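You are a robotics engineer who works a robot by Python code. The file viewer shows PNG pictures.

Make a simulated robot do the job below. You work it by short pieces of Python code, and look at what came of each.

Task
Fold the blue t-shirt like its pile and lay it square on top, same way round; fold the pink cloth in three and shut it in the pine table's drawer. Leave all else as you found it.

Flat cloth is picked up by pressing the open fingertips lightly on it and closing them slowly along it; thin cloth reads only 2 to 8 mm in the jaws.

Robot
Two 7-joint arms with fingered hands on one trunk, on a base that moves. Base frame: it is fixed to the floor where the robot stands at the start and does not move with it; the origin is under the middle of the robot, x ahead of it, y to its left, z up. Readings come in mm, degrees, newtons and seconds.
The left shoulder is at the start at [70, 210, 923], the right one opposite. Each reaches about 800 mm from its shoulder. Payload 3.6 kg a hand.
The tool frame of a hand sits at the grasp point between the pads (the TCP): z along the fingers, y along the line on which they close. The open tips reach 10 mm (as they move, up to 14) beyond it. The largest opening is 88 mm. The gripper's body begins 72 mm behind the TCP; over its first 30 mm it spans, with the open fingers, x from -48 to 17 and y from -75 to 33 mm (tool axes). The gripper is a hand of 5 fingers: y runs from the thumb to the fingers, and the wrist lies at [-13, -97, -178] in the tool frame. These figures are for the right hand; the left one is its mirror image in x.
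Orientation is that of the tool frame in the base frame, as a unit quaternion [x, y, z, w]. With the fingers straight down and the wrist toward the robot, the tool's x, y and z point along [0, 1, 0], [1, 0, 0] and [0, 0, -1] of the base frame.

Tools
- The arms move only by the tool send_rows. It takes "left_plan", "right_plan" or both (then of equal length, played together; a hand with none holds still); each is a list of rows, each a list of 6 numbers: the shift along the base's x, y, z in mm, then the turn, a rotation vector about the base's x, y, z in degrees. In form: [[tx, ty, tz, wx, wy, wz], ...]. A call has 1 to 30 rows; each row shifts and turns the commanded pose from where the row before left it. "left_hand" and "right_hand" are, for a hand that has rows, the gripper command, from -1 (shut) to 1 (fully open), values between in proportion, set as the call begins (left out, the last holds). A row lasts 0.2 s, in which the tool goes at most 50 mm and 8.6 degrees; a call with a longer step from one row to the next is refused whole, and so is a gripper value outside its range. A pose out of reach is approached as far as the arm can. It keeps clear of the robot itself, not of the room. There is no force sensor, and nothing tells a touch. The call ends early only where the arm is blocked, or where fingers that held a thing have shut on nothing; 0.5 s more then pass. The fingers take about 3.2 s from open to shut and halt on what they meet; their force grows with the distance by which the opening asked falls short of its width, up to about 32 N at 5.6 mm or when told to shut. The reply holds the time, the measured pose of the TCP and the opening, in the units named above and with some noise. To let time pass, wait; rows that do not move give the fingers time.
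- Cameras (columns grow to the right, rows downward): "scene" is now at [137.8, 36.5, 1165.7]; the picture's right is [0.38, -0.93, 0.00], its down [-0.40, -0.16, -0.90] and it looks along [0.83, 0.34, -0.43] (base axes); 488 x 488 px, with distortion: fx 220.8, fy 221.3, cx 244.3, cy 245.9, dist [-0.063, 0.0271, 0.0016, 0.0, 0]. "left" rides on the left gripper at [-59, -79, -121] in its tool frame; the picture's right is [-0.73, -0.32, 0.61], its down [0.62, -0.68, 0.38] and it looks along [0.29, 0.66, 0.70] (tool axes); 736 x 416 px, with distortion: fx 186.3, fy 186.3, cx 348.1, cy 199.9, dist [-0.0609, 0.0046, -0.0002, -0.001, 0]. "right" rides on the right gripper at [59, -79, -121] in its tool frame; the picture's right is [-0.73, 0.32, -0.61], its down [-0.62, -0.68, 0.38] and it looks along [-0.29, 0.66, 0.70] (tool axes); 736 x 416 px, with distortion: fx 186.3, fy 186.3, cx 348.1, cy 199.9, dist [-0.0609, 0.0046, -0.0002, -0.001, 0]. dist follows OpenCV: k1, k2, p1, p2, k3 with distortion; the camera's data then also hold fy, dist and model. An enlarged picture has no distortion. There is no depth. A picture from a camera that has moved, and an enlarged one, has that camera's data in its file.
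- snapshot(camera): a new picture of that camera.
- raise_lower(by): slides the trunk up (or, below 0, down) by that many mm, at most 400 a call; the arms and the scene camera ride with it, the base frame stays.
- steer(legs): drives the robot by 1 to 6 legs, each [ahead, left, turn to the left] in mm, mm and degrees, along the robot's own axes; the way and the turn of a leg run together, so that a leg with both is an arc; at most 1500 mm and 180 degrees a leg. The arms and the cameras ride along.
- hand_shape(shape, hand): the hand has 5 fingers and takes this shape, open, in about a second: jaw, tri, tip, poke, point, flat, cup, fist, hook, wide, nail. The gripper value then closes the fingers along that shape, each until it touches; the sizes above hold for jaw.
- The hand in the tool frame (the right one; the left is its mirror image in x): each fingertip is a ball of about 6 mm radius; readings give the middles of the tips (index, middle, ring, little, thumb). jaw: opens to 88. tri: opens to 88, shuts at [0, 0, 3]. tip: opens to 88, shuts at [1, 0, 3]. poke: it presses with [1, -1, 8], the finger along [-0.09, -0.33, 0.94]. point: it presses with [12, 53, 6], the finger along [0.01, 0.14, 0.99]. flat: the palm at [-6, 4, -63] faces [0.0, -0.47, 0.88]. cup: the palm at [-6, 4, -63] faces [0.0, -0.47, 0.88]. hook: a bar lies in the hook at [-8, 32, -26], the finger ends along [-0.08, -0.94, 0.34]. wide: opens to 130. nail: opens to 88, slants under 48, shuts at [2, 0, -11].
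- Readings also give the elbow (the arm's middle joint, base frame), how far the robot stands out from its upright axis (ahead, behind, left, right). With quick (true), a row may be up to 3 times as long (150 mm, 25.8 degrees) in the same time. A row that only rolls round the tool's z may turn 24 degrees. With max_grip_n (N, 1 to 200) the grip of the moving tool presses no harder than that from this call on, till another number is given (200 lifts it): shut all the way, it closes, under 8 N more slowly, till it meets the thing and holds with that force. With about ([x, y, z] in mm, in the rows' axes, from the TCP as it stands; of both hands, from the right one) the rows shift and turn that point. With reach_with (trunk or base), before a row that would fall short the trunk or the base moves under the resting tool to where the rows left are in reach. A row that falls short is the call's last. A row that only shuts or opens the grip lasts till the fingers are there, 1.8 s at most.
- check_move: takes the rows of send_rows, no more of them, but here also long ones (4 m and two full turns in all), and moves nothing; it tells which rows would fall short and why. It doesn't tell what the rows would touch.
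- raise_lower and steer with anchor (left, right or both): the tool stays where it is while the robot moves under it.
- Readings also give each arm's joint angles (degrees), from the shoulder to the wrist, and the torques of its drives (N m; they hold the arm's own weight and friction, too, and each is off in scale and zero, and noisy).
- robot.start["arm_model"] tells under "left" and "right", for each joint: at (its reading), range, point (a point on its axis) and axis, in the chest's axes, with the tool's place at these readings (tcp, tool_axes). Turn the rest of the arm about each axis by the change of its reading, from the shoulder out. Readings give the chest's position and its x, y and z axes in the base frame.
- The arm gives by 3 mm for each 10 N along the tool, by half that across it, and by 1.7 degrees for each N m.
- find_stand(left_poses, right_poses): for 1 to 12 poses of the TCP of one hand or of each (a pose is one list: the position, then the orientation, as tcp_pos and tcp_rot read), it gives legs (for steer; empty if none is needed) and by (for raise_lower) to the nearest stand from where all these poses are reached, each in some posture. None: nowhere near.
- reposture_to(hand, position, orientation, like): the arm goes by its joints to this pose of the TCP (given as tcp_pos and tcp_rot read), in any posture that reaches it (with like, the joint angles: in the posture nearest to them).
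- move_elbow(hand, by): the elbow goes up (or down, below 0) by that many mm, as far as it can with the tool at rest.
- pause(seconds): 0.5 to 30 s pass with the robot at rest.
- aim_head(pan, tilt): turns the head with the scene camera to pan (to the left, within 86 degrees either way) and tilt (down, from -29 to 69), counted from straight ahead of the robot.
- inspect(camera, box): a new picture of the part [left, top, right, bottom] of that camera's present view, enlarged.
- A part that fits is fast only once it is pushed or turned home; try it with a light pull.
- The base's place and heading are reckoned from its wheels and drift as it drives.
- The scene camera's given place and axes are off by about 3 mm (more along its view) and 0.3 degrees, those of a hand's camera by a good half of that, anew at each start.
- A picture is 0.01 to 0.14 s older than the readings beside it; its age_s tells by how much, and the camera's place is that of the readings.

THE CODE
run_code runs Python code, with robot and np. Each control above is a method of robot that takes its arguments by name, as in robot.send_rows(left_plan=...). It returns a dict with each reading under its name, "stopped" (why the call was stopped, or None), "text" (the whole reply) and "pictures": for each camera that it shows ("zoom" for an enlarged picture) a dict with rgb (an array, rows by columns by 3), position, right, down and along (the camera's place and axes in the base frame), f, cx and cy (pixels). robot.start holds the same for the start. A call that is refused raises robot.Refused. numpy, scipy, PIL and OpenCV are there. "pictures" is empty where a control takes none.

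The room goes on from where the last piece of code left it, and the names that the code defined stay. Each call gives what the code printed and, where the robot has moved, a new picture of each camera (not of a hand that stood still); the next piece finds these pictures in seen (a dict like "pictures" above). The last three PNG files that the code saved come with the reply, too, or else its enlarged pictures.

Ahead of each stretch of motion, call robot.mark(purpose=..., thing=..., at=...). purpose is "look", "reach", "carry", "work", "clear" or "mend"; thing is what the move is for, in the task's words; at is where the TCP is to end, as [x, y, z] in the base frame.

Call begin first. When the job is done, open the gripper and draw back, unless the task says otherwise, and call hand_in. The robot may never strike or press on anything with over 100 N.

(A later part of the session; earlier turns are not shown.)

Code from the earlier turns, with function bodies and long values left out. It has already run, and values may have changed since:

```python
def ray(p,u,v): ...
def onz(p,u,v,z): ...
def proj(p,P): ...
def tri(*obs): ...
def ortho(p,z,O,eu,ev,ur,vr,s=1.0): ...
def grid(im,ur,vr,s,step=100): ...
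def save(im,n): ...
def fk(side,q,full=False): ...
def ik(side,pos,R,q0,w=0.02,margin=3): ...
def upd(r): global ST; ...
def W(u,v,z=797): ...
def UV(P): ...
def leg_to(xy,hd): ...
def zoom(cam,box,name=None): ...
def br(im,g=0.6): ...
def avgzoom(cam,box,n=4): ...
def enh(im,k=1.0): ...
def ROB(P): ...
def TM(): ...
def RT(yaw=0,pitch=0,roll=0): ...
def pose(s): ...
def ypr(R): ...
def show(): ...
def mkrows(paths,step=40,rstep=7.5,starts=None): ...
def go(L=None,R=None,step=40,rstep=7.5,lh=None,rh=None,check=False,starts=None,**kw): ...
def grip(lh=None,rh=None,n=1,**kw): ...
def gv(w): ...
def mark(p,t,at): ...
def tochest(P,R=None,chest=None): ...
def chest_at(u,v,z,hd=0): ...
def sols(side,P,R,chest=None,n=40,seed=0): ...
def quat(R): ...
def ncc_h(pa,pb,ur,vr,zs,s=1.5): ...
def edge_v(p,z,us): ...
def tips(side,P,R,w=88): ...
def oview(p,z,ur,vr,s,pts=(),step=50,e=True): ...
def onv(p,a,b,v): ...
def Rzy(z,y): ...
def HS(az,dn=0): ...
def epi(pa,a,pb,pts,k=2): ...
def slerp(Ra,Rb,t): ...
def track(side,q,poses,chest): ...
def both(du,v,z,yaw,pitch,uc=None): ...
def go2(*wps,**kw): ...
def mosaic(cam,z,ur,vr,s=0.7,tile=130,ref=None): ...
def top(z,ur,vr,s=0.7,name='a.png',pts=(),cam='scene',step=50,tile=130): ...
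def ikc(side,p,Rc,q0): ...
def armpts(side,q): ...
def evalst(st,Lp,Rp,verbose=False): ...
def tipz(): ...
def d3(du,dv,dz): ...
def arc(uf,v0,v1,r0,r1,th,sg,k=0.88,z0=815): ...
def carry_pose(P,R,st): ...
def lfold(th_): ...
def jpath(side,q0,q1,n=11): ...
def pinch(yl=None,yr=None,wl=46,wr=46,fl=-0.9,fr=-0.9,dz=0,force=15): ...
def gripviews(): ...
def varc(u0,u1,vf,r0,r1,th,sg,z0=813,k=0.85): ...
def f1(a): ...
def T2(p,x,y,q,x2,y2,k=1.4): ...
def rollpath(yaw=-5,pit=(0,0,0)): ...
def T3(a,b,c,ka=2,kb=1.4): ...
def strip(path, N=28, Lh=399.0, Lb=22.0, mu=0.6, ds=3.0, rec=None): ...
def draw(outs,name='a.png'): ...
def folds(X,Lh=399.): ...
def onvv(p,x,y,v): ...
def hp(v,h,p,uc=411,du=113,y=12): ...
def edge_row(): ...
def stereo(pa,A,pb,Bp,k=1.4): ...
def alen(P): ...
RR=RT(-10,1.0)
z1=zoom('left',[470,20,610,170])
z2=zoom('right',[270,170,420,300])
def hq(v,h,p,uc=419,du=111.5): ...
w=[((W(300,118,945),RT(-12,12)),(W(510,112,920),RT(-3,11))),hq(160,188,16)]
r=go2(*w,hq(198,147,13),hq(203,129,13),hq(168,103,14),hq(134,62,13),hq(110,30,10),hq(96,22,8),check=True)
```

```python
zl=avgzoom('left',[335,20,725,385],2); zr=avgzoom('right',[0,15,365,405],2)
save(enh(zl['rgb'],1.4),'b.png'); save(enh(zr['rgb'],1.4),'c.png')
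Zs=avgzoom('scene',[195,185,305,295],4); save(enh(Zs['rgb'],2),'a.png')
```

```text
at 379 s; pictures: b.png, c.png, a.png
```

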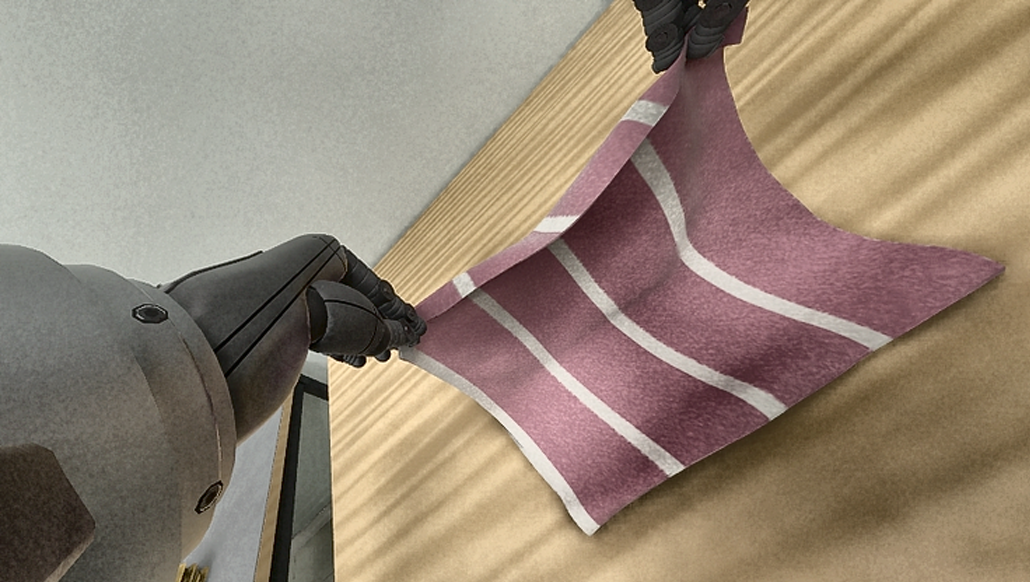

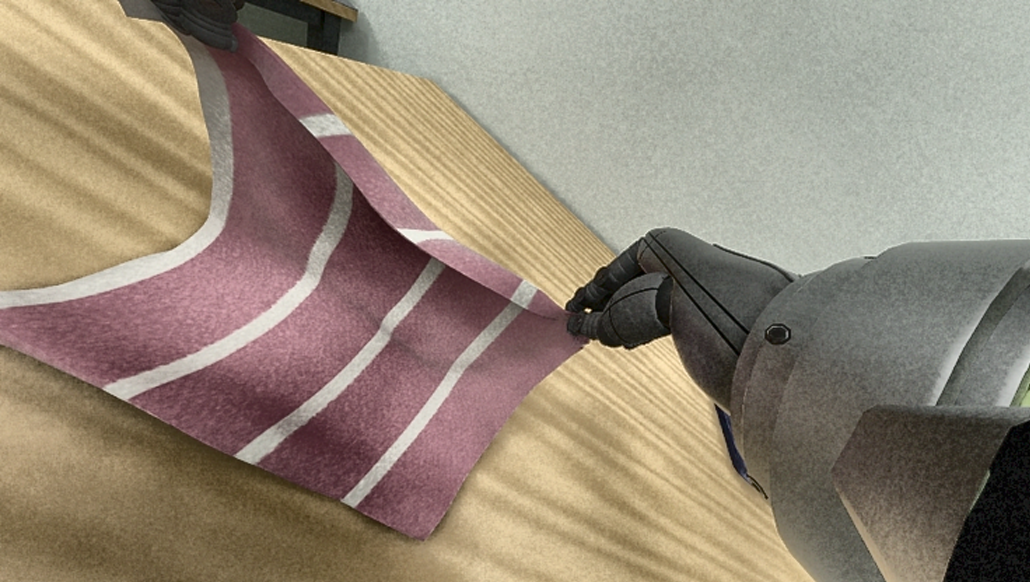

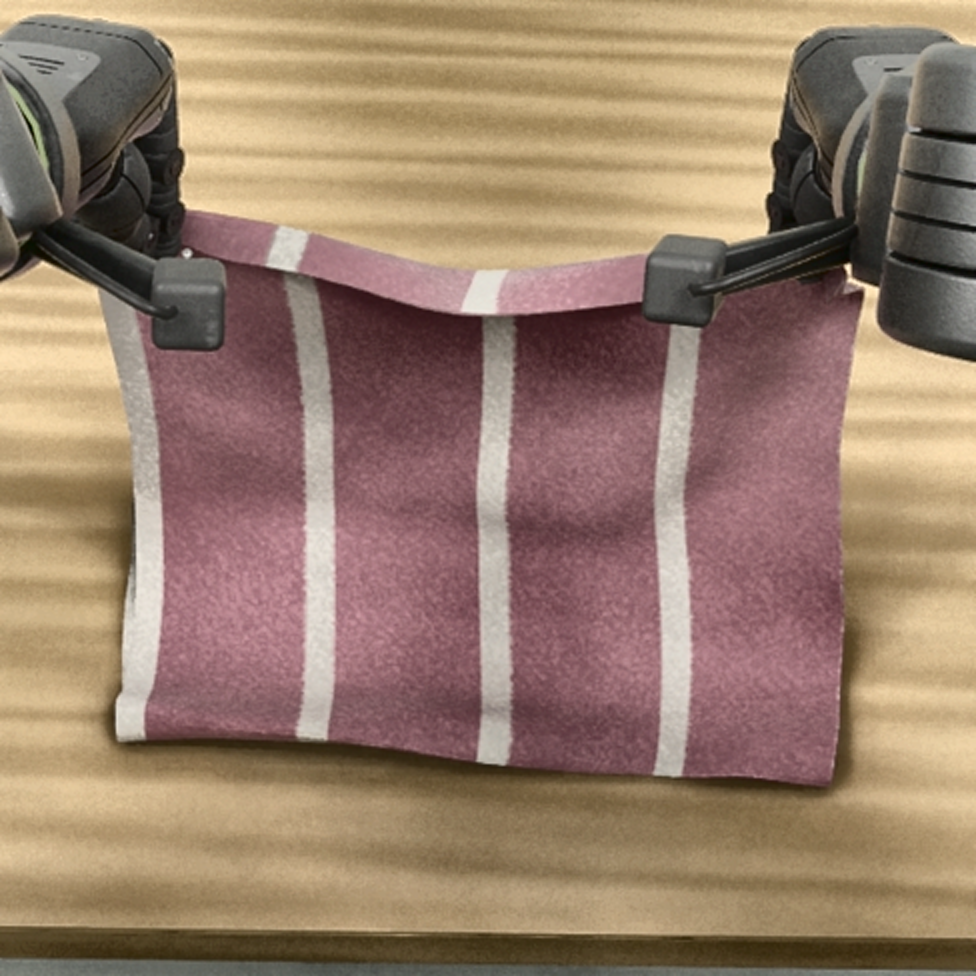

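```python
c2=stereo(zl,[(473,296),(505,326),(545,365),(590,403),(630,433),(660,458),(676,470)],zr,[(338,150),(342,190),(335,225),(312,278),(280,310),(230,345),(170,370),(115,392),(100,398)])
print(c2.round(1),alen(c2)); print('hem2',T3((285,268),(467,290),(308,127)),'crest2',T3((293,228),(458,278),(341,123)))
c3=stereo(zl,[(556,247),(585,282),(612,313),(645,343),(690,371),(745,392),(776,413)],zr,[(445,255),(420,288),(386,330),(355,368),(315,405),(280,430),(245,459),(238,466)])
print(c3.round(1),alen(c3)); print('hem3',T3((480,314),(565,226),(405,235)),'crest3',T3((493,270),(540,224),(447,235)))
c4=stereo(zl,[(641,152),(668,195),(683,245),(705,270),(760,298),(830,321),(882,344)],zr,[(535,290),(500,330),(460,366),(435,403),(395,450),(350,503),(345,510)])
print(c4.round(1),alen(c4)); print('hem4',T3(None,(660,117),(518,299)),'crest4',T3(None,(630,110),(533,285)))
print('foldR',T3((832,783),(1003,269),(428,540)),'foldL',T3((117,741),(592,534),None))
```

```text
[[353.1 178.6 954.5   0.1]
 [354.7 182.  899.9   0.2]
 [354.9 170.7 831.9   0.2]
 [356.7 136.1 801.1   0.3]
 [358.9 104.6 803.8   0.1]
 [358.5  84.  812.    0.3]
 [358.9  75.2 816.4   0. ]] 233.82021692421313
hem2 (array([353.1, 162.3, 974.6]), [2.1, 2.2, 0.3]) crest2 (array([355.4, 175.1, 979.1]), [1.4, 1.2, 0.3])
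[[428.1 184.5 922.3   0.1]
 [427.6 172.6 880.8   0.1]
 [427.  159.3 842.2   0.1]
 [427.8 140.4 806.7   0. ]
 [428.2 111.6 794.9   0.2]
 [428.1  83.2 811.6   0.1]
 [427.2  69.8 805.4   0.1]] 203.00187559654867
hem3 (array([418.9, 149.1, 966.7]), [2.3, 1.9, 0.8]) crest3 (array([424.8, 181.2, 954.1]), [0.8, 0.6, 0.3])
[[495.5 166.9 949.    0.1]
 [495.  156.2 912.4   0.1]
 [494.5 151.9 860.2   0.1]
 [498.9 143.4 826.2   0.1]
 [498.6 114.2 807.9   0.2]
 [495.3  84.3 809.7   0.2]
 [494.7  66.4 802.    0.1]] 209.96745421086268
hem4 (array([487.2, 148.6, 978.3]), [0.8, 0.8]) crest4 (array([489.6, 162.7, 983.4]), [0.2, 0.2])
foldR (array([556. ,  62.8, 803.6]), [1.7, 1.2, 2.1]) foldL (array([285.3,  77.3, 807.2]), [0.5, 0.5])
at 379 s; pictures: none, as the robot has not moved
```

```python
def hq(v,h,p,dv=0): return (W(308,v,801+h),RT(-12,p)),(W(535,v+dv,801+h),RT(1,p))
w=[hq(200,148,13,4),hq(204,129,13,2),hq(168,103,14),hq(134,62,13),hq(110,32,10)]
go2(*w,step=[11,9,11,11,10]); show()
top(810,(200,620),(-20,320),0.45,'a.png')
Zs=avgzoom('scene',[185,200,305,320],3); zl=avgzoom('left',[340,0,680,300],2); zr=avgzoom('right',[30,0,400,320],2)
save(enh(zl['rgb'],1.4),'b.png'); save(enh(zr['rgb'],1.4),'c.png')
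```

```text
left uvz [307.9 109.3 833.7] ypr [-11.8  10.3   0.1] w 0.0 q [47.6, 37.0, -78.4, 98.1, 11.2, -53.7, 67.0] elb [  35.  -175.9 1059. ]
right uvz [534.7 109.6 833. ] ypr [ 1.3 10.   0.1] w 0.0 q [64.6, 38.7, -101.6, 99.6, 11.6, -58.4, 92.5] elb [ 786.9 -141.  1116. ]
robot uv [ 411.1 -443.6 1231.2] hd 0.3 t 384.0
at 384 s; pictures: scene, right, left, a.png, b.png, c.png
```

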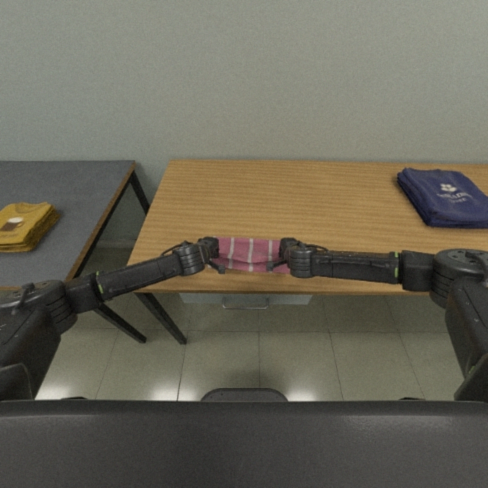

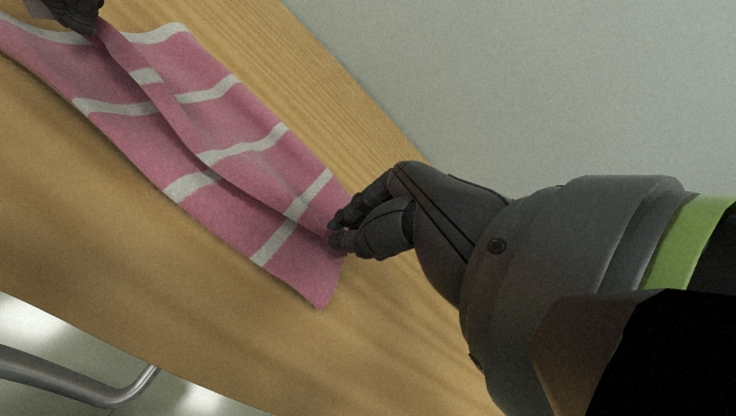

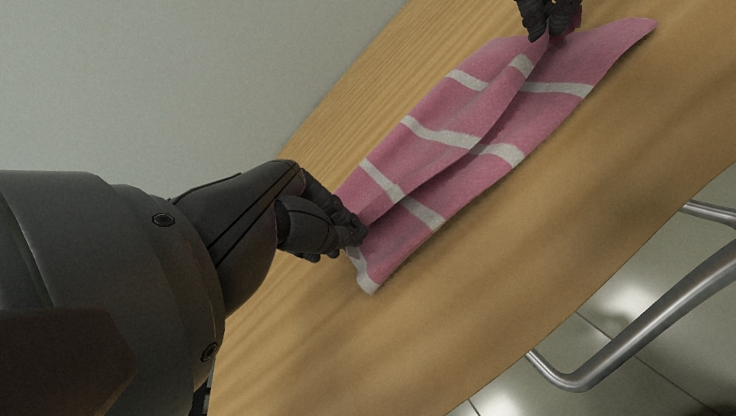

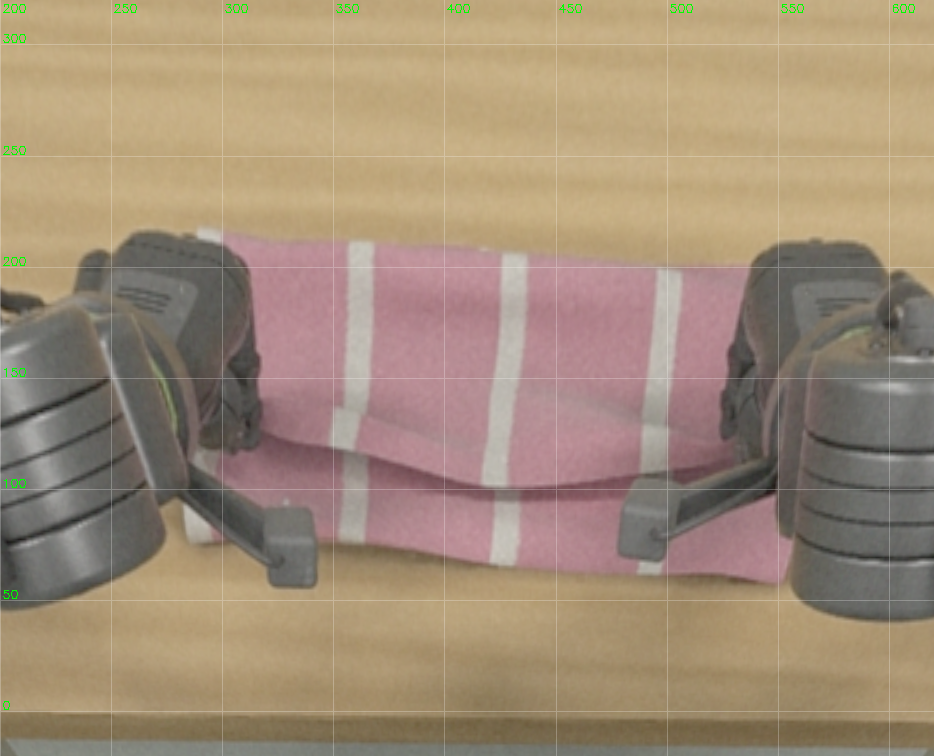

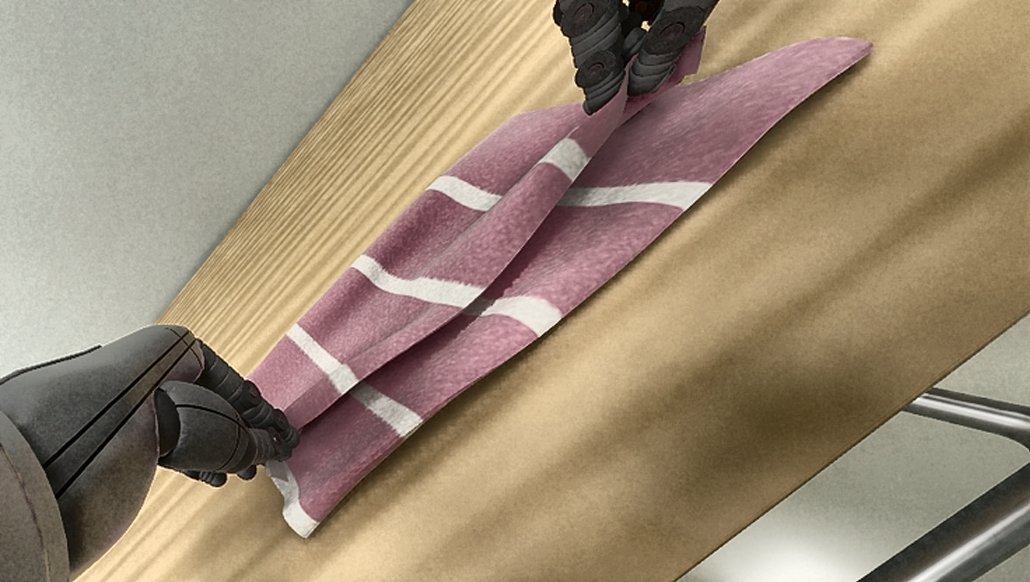

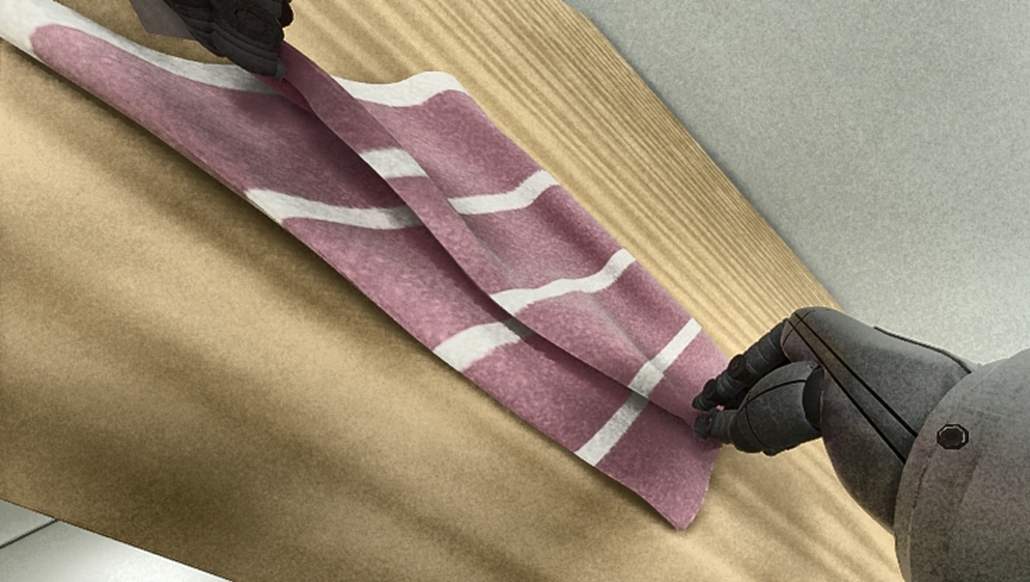

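```python
go(L=[(W(306,96,829),RT(-12,8)),(W(306,94,821),RT(-12,7))],R=[(W(534,90,829),RT(1,8)),(W(534,87,821),RT(1,7))],step=[6,4])
mark('clear','pink cloth',W(270,80,830))
go(L=[(W(302,78,823),RT(-12,6))],step=2.4,lh=gv(36)); show()
top(810,(200,620),(-20,320),0.45,'a.png')
z1=zoom('left',[300,180,420,290]); z2=zoom('right',[0,0,200,130]); save(np.vstack([enh(z1['rgb'],1.4),enh(z2['rgb'],1.4)]),'g.png')
```

```text
left uvz [302.2  78.3 822.2] ypr [-12.1   6.3   0.1] w 36.4 q [46.1, 39.2, -79.0, 102.2, 13.8, -56.4, 66.1] elb [  24.8 -186.  1057.1]
right uvz [533.6  87.3 822. ] ypr [ 1.   7.  -0.1] w 0.0 q [64.6, 39.0, -103.3, 101.8, 13.5, -60.1, 93.2] elb [ 787.4 -142.3 1115. ]
robot uv [ 411.1 -443.6 1230.3] hd 0.3 t 387.6
at 388 s; pictures: scene, right, left, a.png, g.png
```

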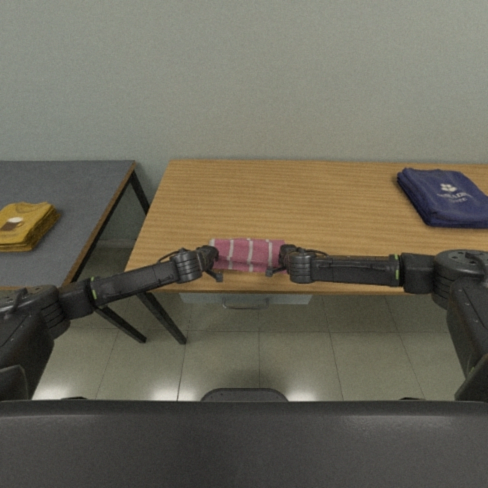

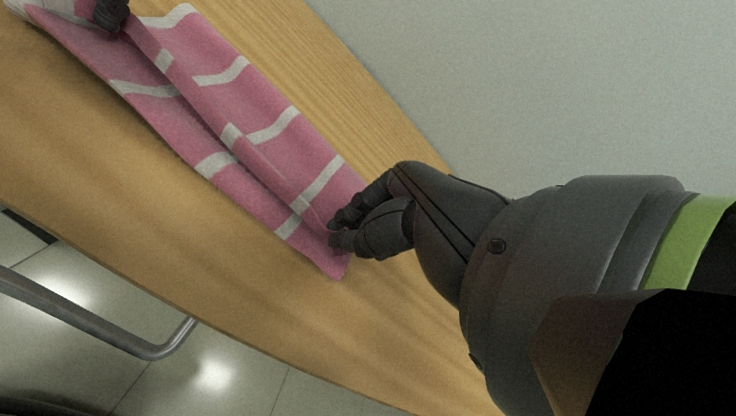

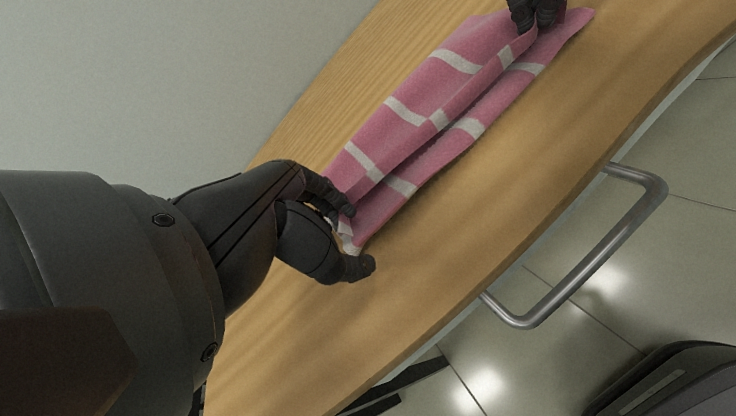

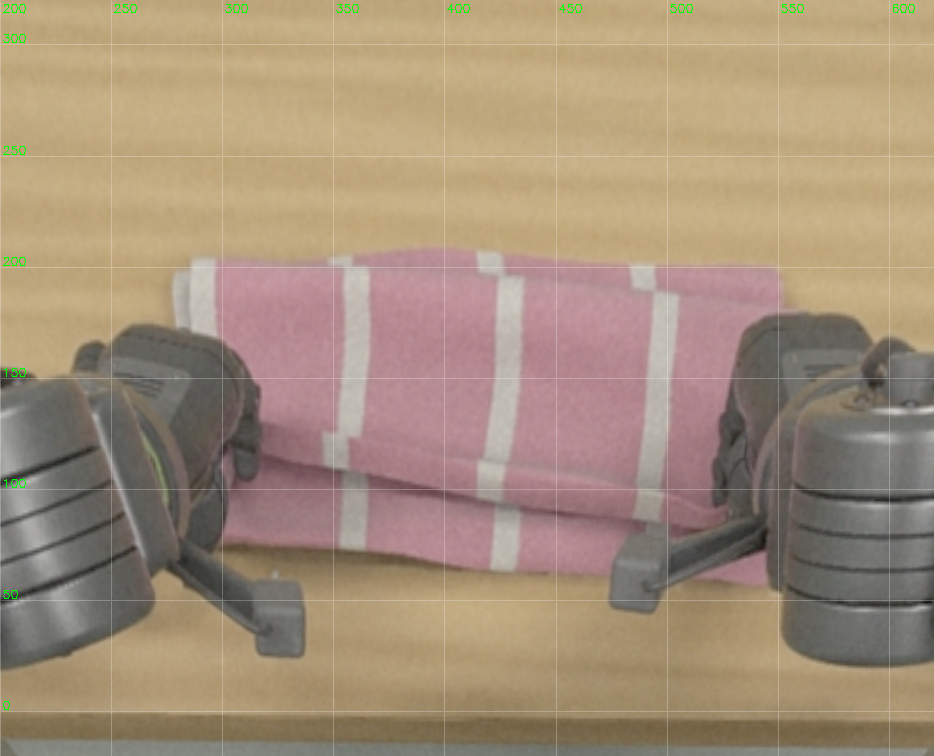

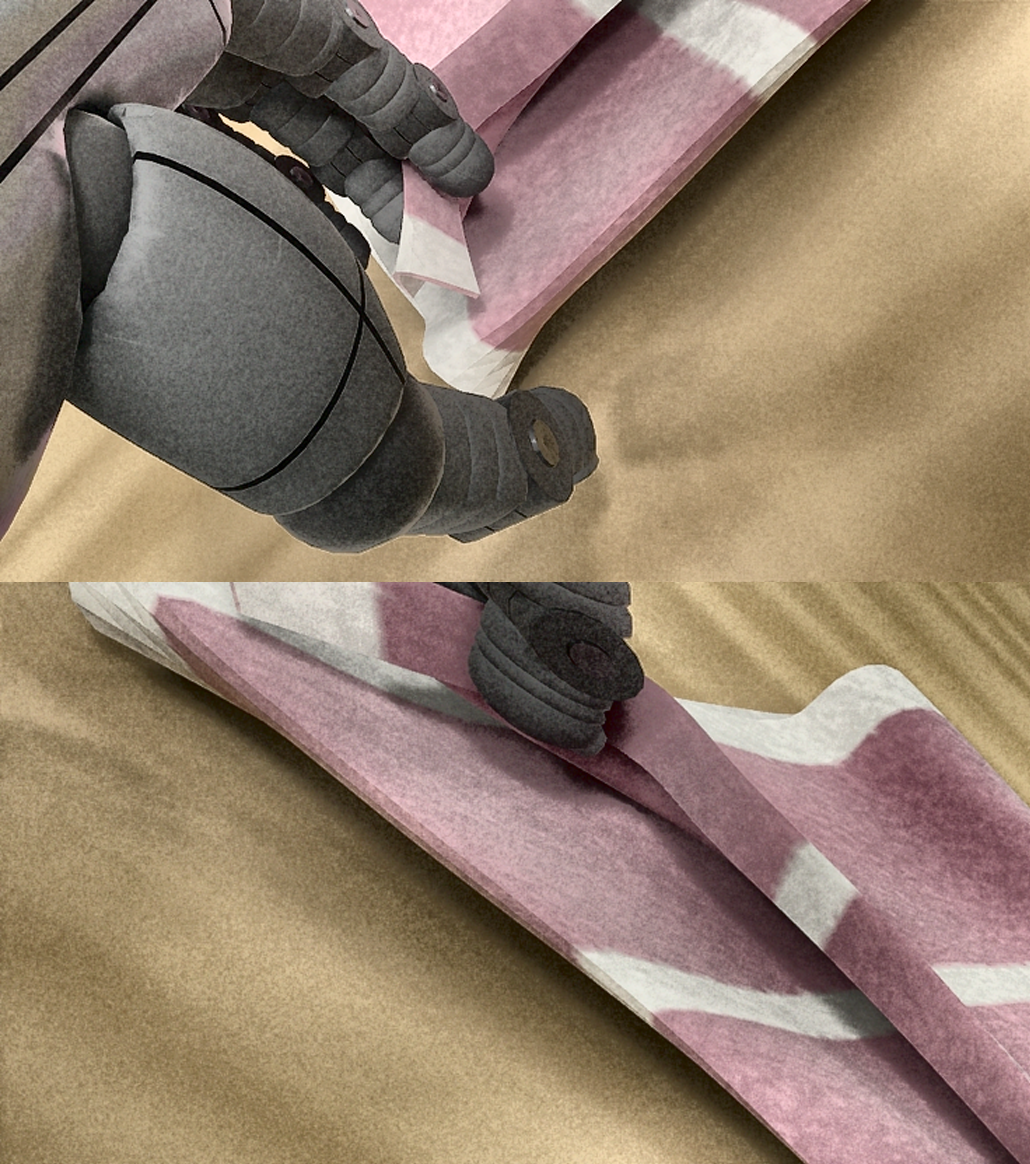

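```python
go(L=[(W(292,68,823),RT(-12,6)),(W(268,68,826),RT(-12,6))],step=4); show()
top(810,(200,620),(-20,320),0.45,'a.png')
z1=zoom('left',[300,160,440,290]); z2=zoom('right',[0,0,200,130]); save(np.vstack([enh(z1['rgb'],1.4),enh(z2['rgb'],1.4)]),'g.png')
```

```text
left uvz [267.3  68.3 825.3] ypr [-12.1   5.6  -0. ] w 36.0 q [46.0, 45.6, -79.4, 105.8, 15.4, -53.7, 65.8] elb [  -3.2 -201.1 1072. ]
right uvz [533.8  87.5 820.8] ypr [ 1.   6.9 -0.2] w 0.0 q [64.5, 39.0, -103.4, 101.6, 13.4, -60.0, 93.2] elb [ 787.4 -142.3 1114. ]
robot uv [ 411.1 -443.6 1230.9] hd 0.3 t 390.3
at 390 s; pictures: scene, left, a.png, g.png
```

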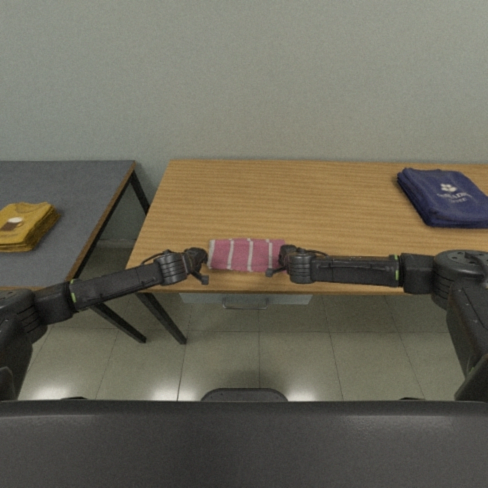

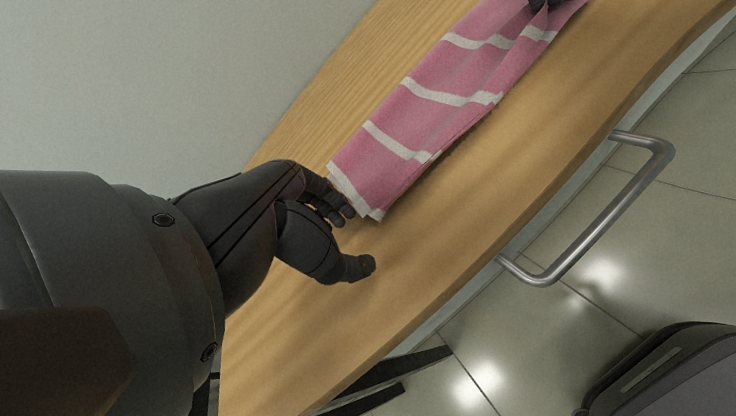

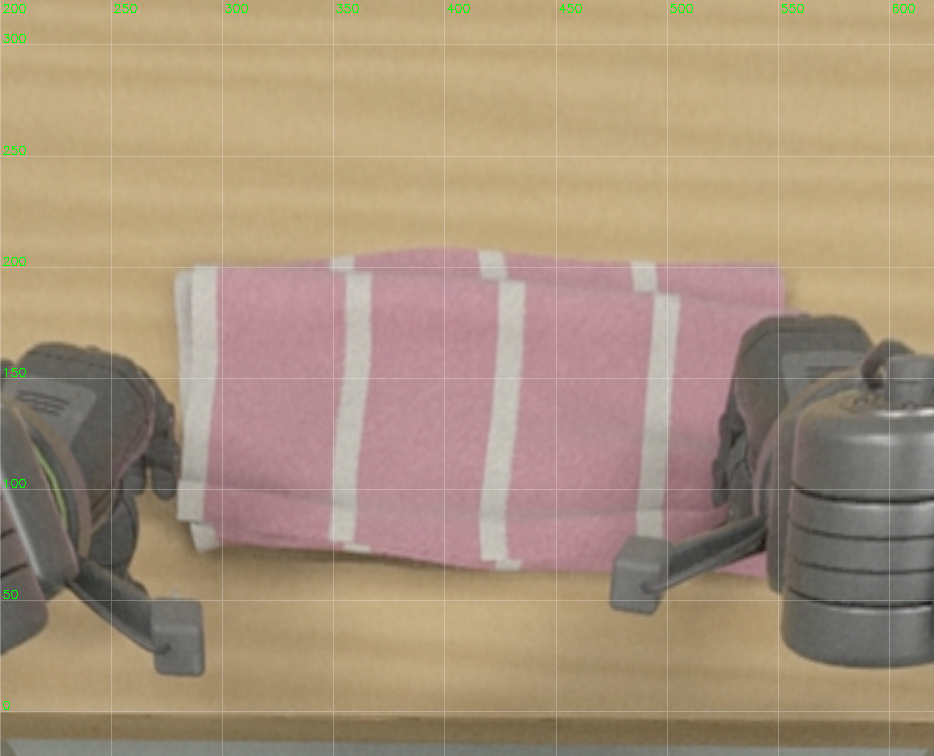

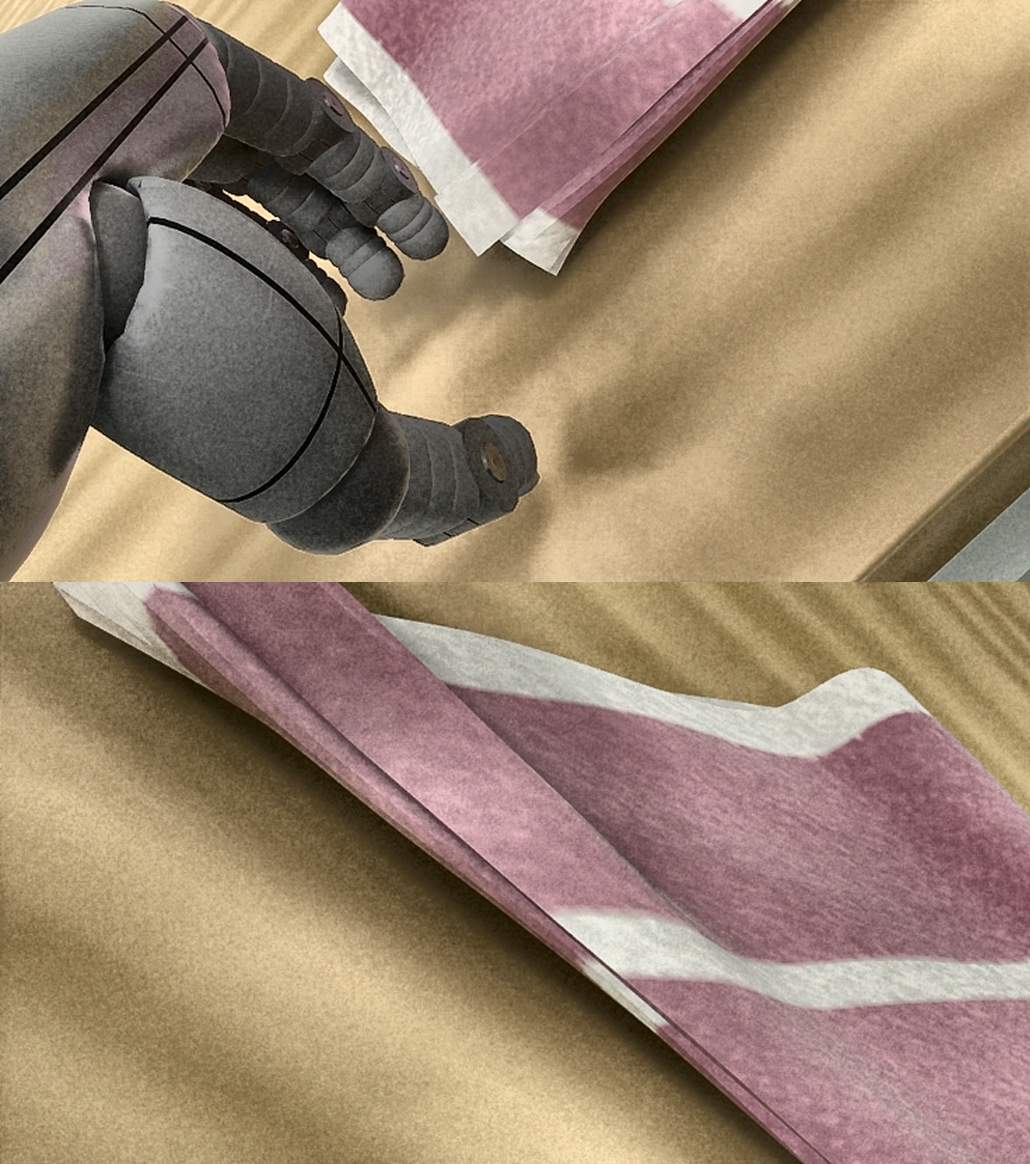

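```python
go(L=[(W(262,66,845),RT(-13,6)),(W(258,64,870),RT(-14,7))],R=[(W(534,72,824),RT(1,6)),(W(535,70,838),RT(1,6))],step=[2.6,8],rh=gv(36)); show()
top(810,(200,620),(-20,320),0.45,'a.png')
z1=zoom('left',[480,0,640,110]); z2=zoom('right',[270,160,400,300]); save(np.vstack([enh(z1['rgb'],1.4),enh(z2['rgb'],1.4)]),'g.png')
```

```text
left uvz [258.3  63.6 870. ] ypr [-13.6   7.1  -0.2] w 37.1 q [48.5, 50.7, -77.4, 113.4, 19.3, -55.7, 63.4] elb [ -22.8 -207.7 1092. ]
right uvz [535.   69.9 838.1] ypr [ 1.   5.9 -0.1] w 37.1 q [65.3, 41.5, -102.6, 107.6, 15.2, -63.5, 92.3] elb [ 799.3 -147.8 1121. ]
robot uv [ 411.1 -443.6 1230.9] hd 0.3 t 393.3
at 393 s; pictures: scene, right, left, a.png, g.png
```

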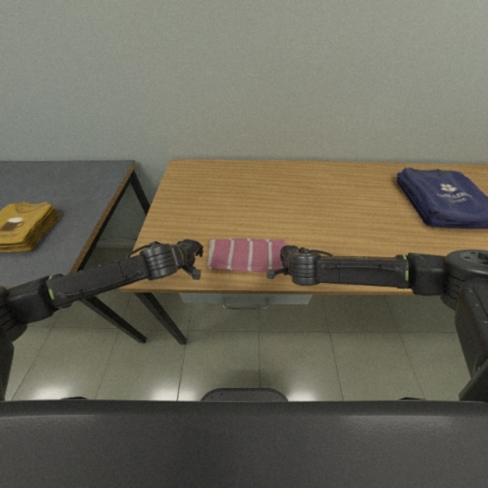

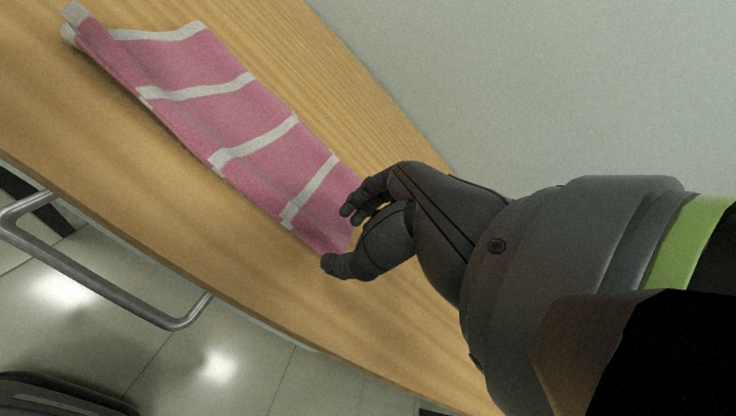

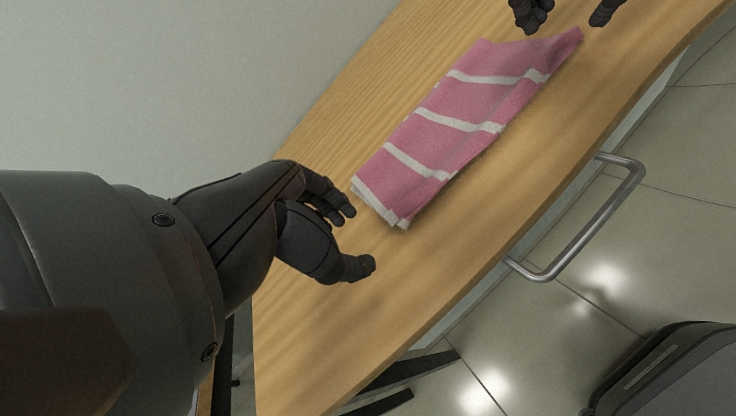

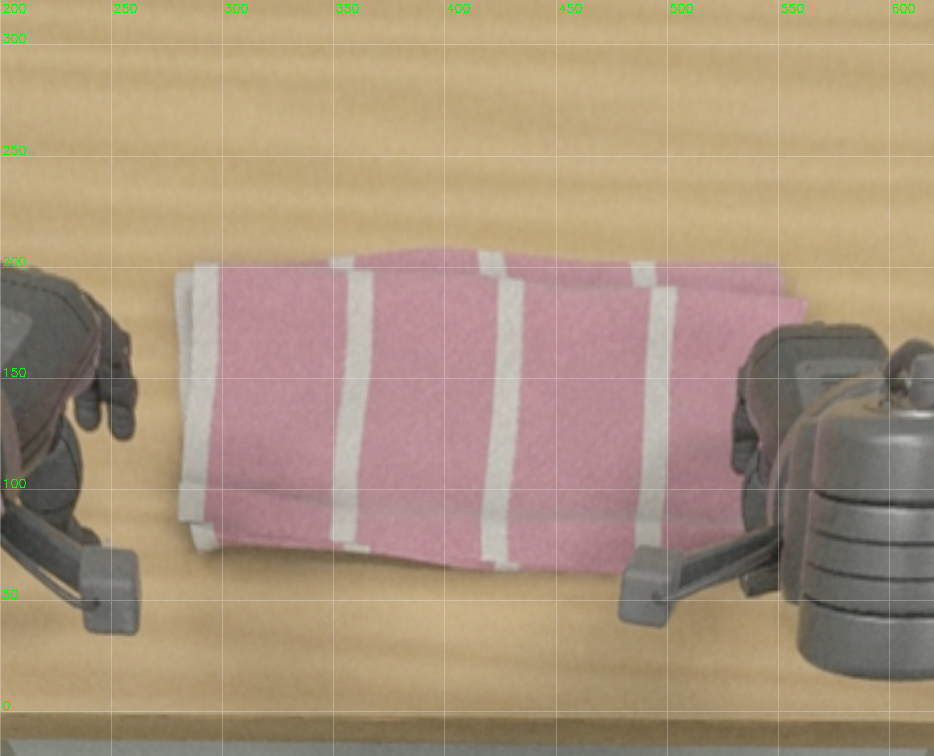

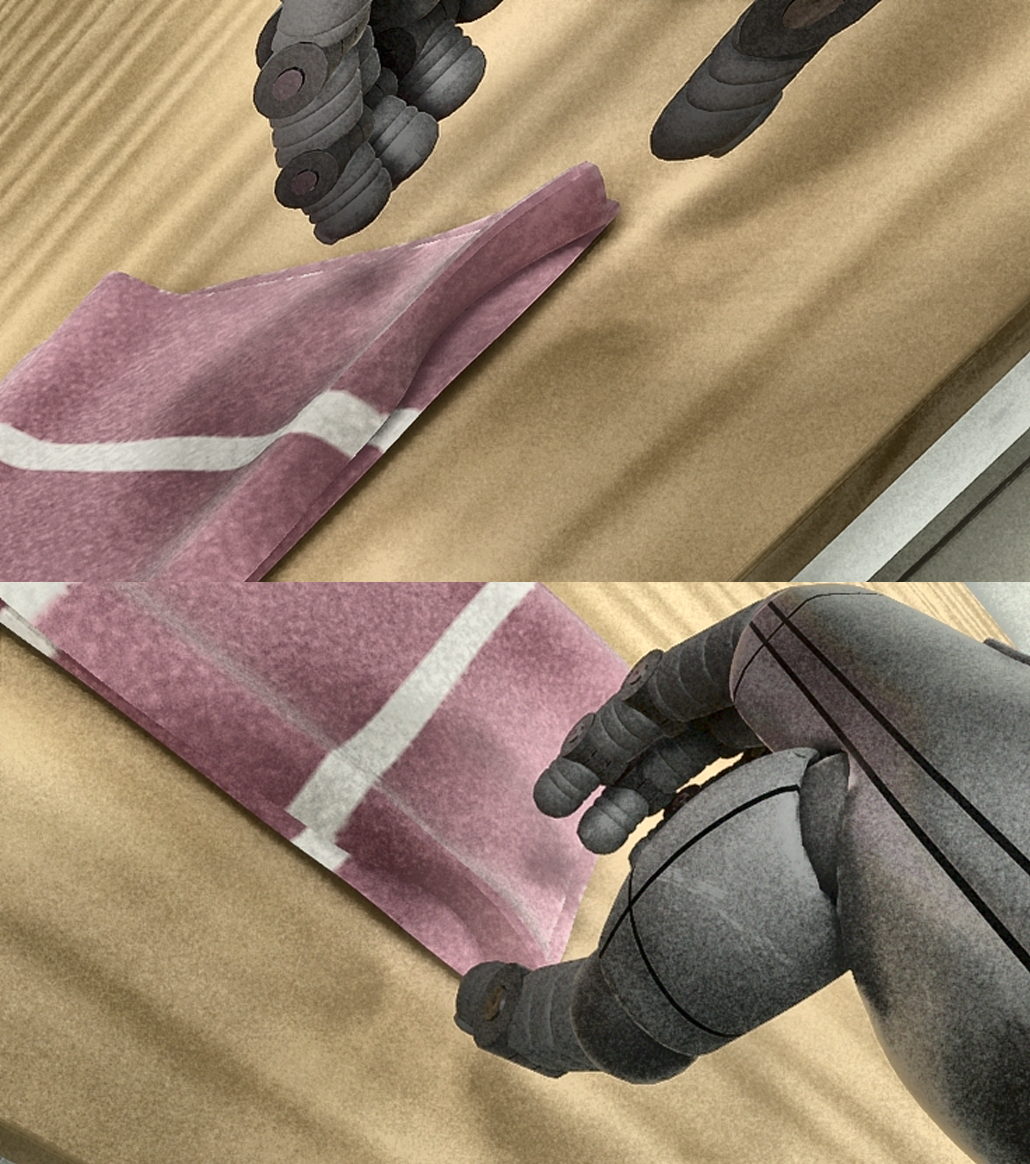

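```python
zl=avgzoom('left',[490,135,660,295],2); zr=avgzoom('right',[0,180,225,340],2)
save(enh(zl['rgb'],1.4),'b.png'); save(enh(zr['rgb'],1.4),'c.png')
Zs=avgzoom('scene',[170,275,325,325],4); save(enh(Zs['rgb'],2),'a.png')
for bv in(-540,-560,-580,-600,-620):
    o=[]
    pk=[both(108,190,810,12,1,420),both(108,160,810,12,1,420)]
    ly=[both(108,-150,900,16,15,412),both(108,-195,785,16,10,412),both(108,-110,692,12,5,412)]
    pr=[(W(420,v,720),RT(0,40)) for v in(-25,-150,-280)]; pl=[(W(150,bv+520,880),RT(-20,10))]*3
    for nm,(Lp,Rp) in(('pick',([a for a,b in pk],[b for a,b in pk])),('lay',([a for a,b in ly],[b for a,b in ly])),('pull',(pl,pr))):
        print(bv,nm,[(cz,)+tuple(float(x) for x in evalst((411,bv,cz,0),Lp,Rp)[:2]) for cz in(1080,1130,1180,1230,1280)])
```

```text
-540 pick [(1080, 0.1, 0.66), (1130, 0.0, 0.64), (1180, 3.2, 0.84), (1230, 19.7, 0.87), (1280, 40.1, 0.87)]
-540 lay [(1080, 36.6, 1.0), (1130, 24.6, 1.0), (1180, 1.6, 1.0), (1230, 0.2, 0.91), (1280, 0.1, 0.8)]
-540 pull [(1080, 0.0, 0.73), (1130, 0.0, 0.71), (1180, 0.1, 0.69), (1230, 0.1, 0.71), (1280, 0.1, 0.78)]
-560 pick [(1080, 0.3, 0.75), (1130, 7.6, 0.86), (1180, 20.2, 0.87), (1230, 36.7, 0.87), (1280, 56.7, 0.87)]
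-560 lay [(1080, 19.0, 1.0), (1130, 7.4, 1.0), (1180, 0.3, 0.96), (1230, 0.1, 0.87), (1280, 0.1, 0.76)]
-560 pull [(1080, 0.0, 0.71), (1130, 0.0, 0.69), (1180, 0.1, 0.67), (1230, 0.1, 0.71), (1280, 0.1, 0.79)]
-580 pick [(1080, 16.1, 0.86), (1130, 24.9, 0.87), (1180, 37.5, 0.87), (1230, 53.7, 0.87), (1280, 73.4, 0.87)]
-580 lay [(1080, 1.3, 1.0), (1130, 0.3, 0.97), (1180, 0.2, 0.91), (1230, 0.1, 0.82), (1280, 0.0, 0.73)]
-580 pull [(1080, 0.0, 0.69), (1130, 0.0, 0.67), (1180, 0.0, 0.66), (1230, 0.0, 0.73), (1280, 1.2, 0.85)]
-600 pick [(1080, 33.5, 0.87), (1130, 42.3, 0.87), (1180, 54.8, 0.87), (1230, 70.8, 0.87), (1280, 90.2, 0.87)]
-600 lay [(1080, 0.2, 0.95), (1130, 0.2, 0.91), (1180, 0.1, 0.85), (1230, 0.1, 0.79), (1280, 0.0, 0.71)]
-600 pull [(1080, 0.0, 0.67), (1130, 0.0, 0.65), (1180, 0.1, 0.68), (1230, 0.0, 0.75), (1280, 9.9, 0.88)]
-620 pick [(1080, 51.0, 0.87), (1130, 59.8, 0.87), (1180, 72.2, 0.87), (1230, 88.0, 0.87), (1280, 107.1, 0.87)]
-620 lay [(1080, 0.3, 0.89), (1130, 0.1, 0.86), (1180, 0.1, 0.8), (1230, 0.0, 0.76), (1280, 0.1, 0.69)]
-620 pull [(1080, 0.1, 0.65), (1130, 0.1, 0.67), (1180, 0.1, 0.7), (1230, 0.1, 0.76), (1280, 19.9, 0.88)]
at 393 s; pictures: b.png, c.png, a.png
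```

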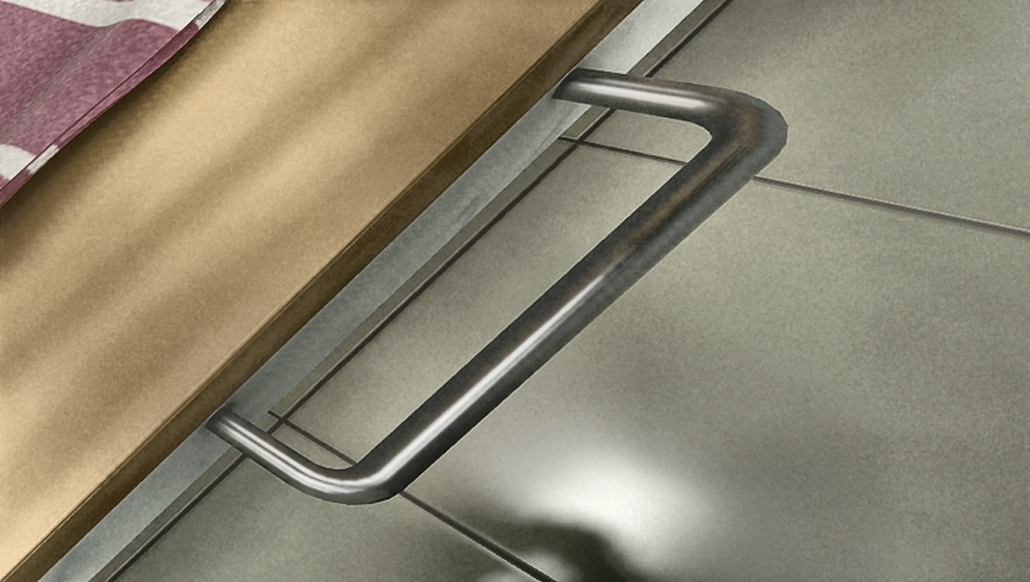

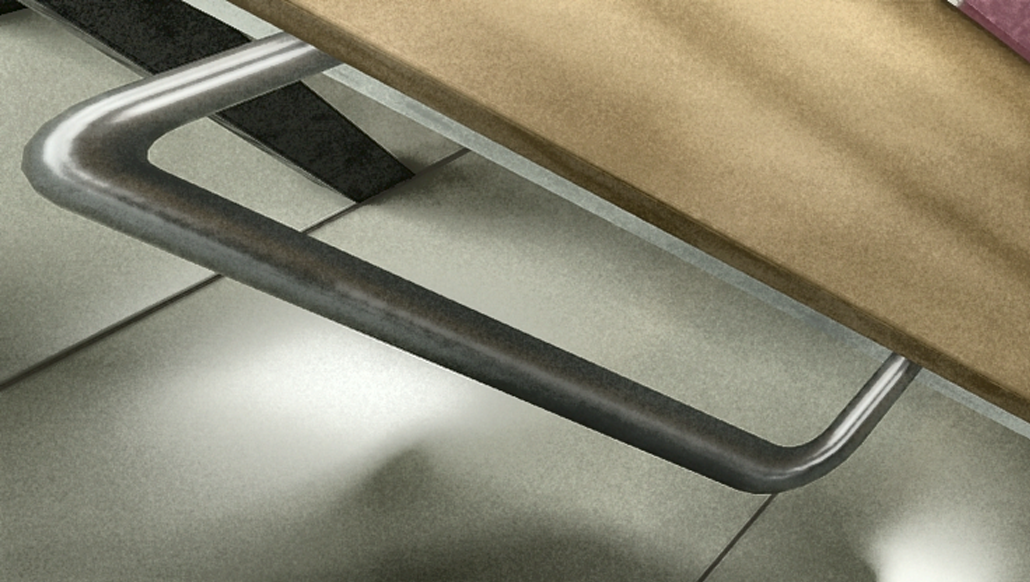

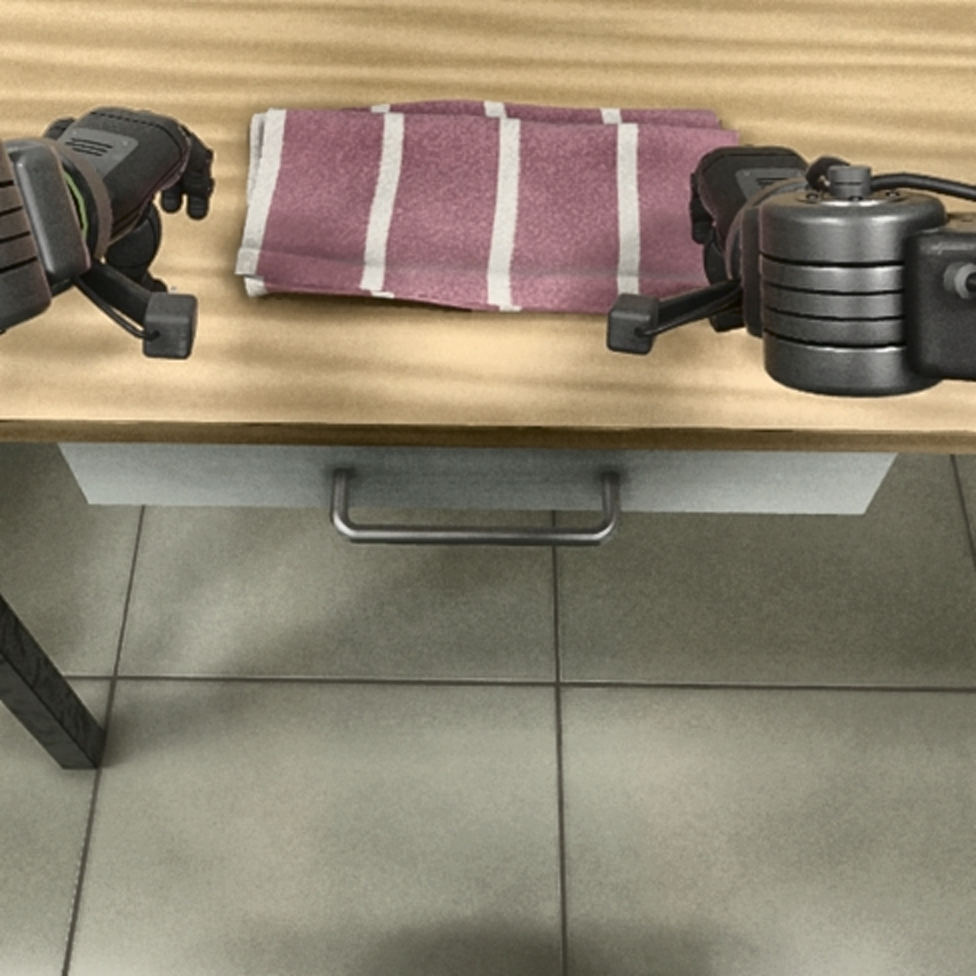

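```python
def planeline(p,a,b,k):
    o,w1=ray(p,a[0]/k,a[1]/k); o,w2=ray(p,b[0]/k,b[1]/k); n=np.cross(w1,w2); n/=np.linalg.norm(n); return n,n@o
# bar centre line: corners
print('cL',T3((345,530),(357,485),(88,155))); print('cR',T3((607,533),(748,132),(780,470)))
print('postL',T3((343,472),(217,417),None),'postR',T3((610,477),(565,85),None))
for x,y in[(420,537),(540,538)]: print(UV(onz(Zs,x/2,y/2,720)))
for x,y in[(450,405),(560,305),(690,195)]: print('L',UV(onz(zl,x/1.4,y/1.4,720)))
for x,y in[(250,247),(450,335),(650,422)]: print('R',UV(onz(zr,x/1.4,y/1.4,720)))
print('edge',[UV(onz(Zs,x/2,y/2,801)) for x,y in[(10,419),(480,424),(970,430)]])
print('front',[onvv(Zs,x/2,y/2,12).round() for x,y in[(89,504),(865,514)]])
sh=75
r=go(R=[(W(440,-60+sh,800),RT(0,35)),(W(415,-17+sh,711),RT(0,40)),(W(415,-150+sh,711),RT(0,40)),(W(415,-280+sh,711),RT(0,40))],check=True)
r=go2(both(108,190+sh,850,12,1,420),both(108,190+sh,810,12,1,420),both(108,160+sh,810,12,1,420),both(108,60+sh,940,14,12,415),both(108,-150+sh,900,16,15,412),both(108,-200+sh,785,16,10,412),both(108,-110+sh,692,12,5,412),check=True)
```

```text
cL (array([341. , -21.3, 720.8]), [1.1, 1.3, 1.1])
cR (array([480. , -22.5, 721.2]), [1.7, 0.3, 1.5])
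postL (array([336.4,  12.4, 720.1]), [0.6, 0.6]) postR (array([485.7,  11. , 720.1]), [0.6, 0.6])
[380.6 -24.6 720. ]
[445.5 -24.9 720. ]
L [376.3 -23.  720. ]
L [416.3 -23.  720. ]
L [458.5 -24.1 720. ]
R [369.7 -23.  720. ]
R [405.5 -23.3 720. ]
R [447.8 -23.5 720. ]
edge [array([174.1,   4.1, 801. ]), array([412.5,   2.2, 801. ]), array([659.8,  -0.2, 801. ])]
front [array([186.,  12., 677.]), array([640.,  12., 667.])]
15 rows: every row is in reach
right fingertips at the last pose, as now bent (base frame): [[599.0, 246.0, 725.0], [604.0, 233.0, 725.0], [607.0, 219.0, 727.0], [607.0, 206.0, 736.0], [565.0, 228.0, 694.0]]
27 rows: every row is in reach
left fingertips at the last pose, as now bent (base frame): [[726.0, 397.0, 692.0], [725.0, 412.0, 692.0], [722.0, 424.0, 695.0], [722.0, 436.0, 705.0], [678.0, 395.0, 688.0]]
right fingertips at the last pose, as now bent (base frame): [[795.0, 213.0, 691.0], [803.0, 201.0, 691.0], [810.0, 189.0, 694.0], [818.0, 179.0, 705.0], [757.0, 182.0, 688.0]]
at 393 s; pictures: scene
```

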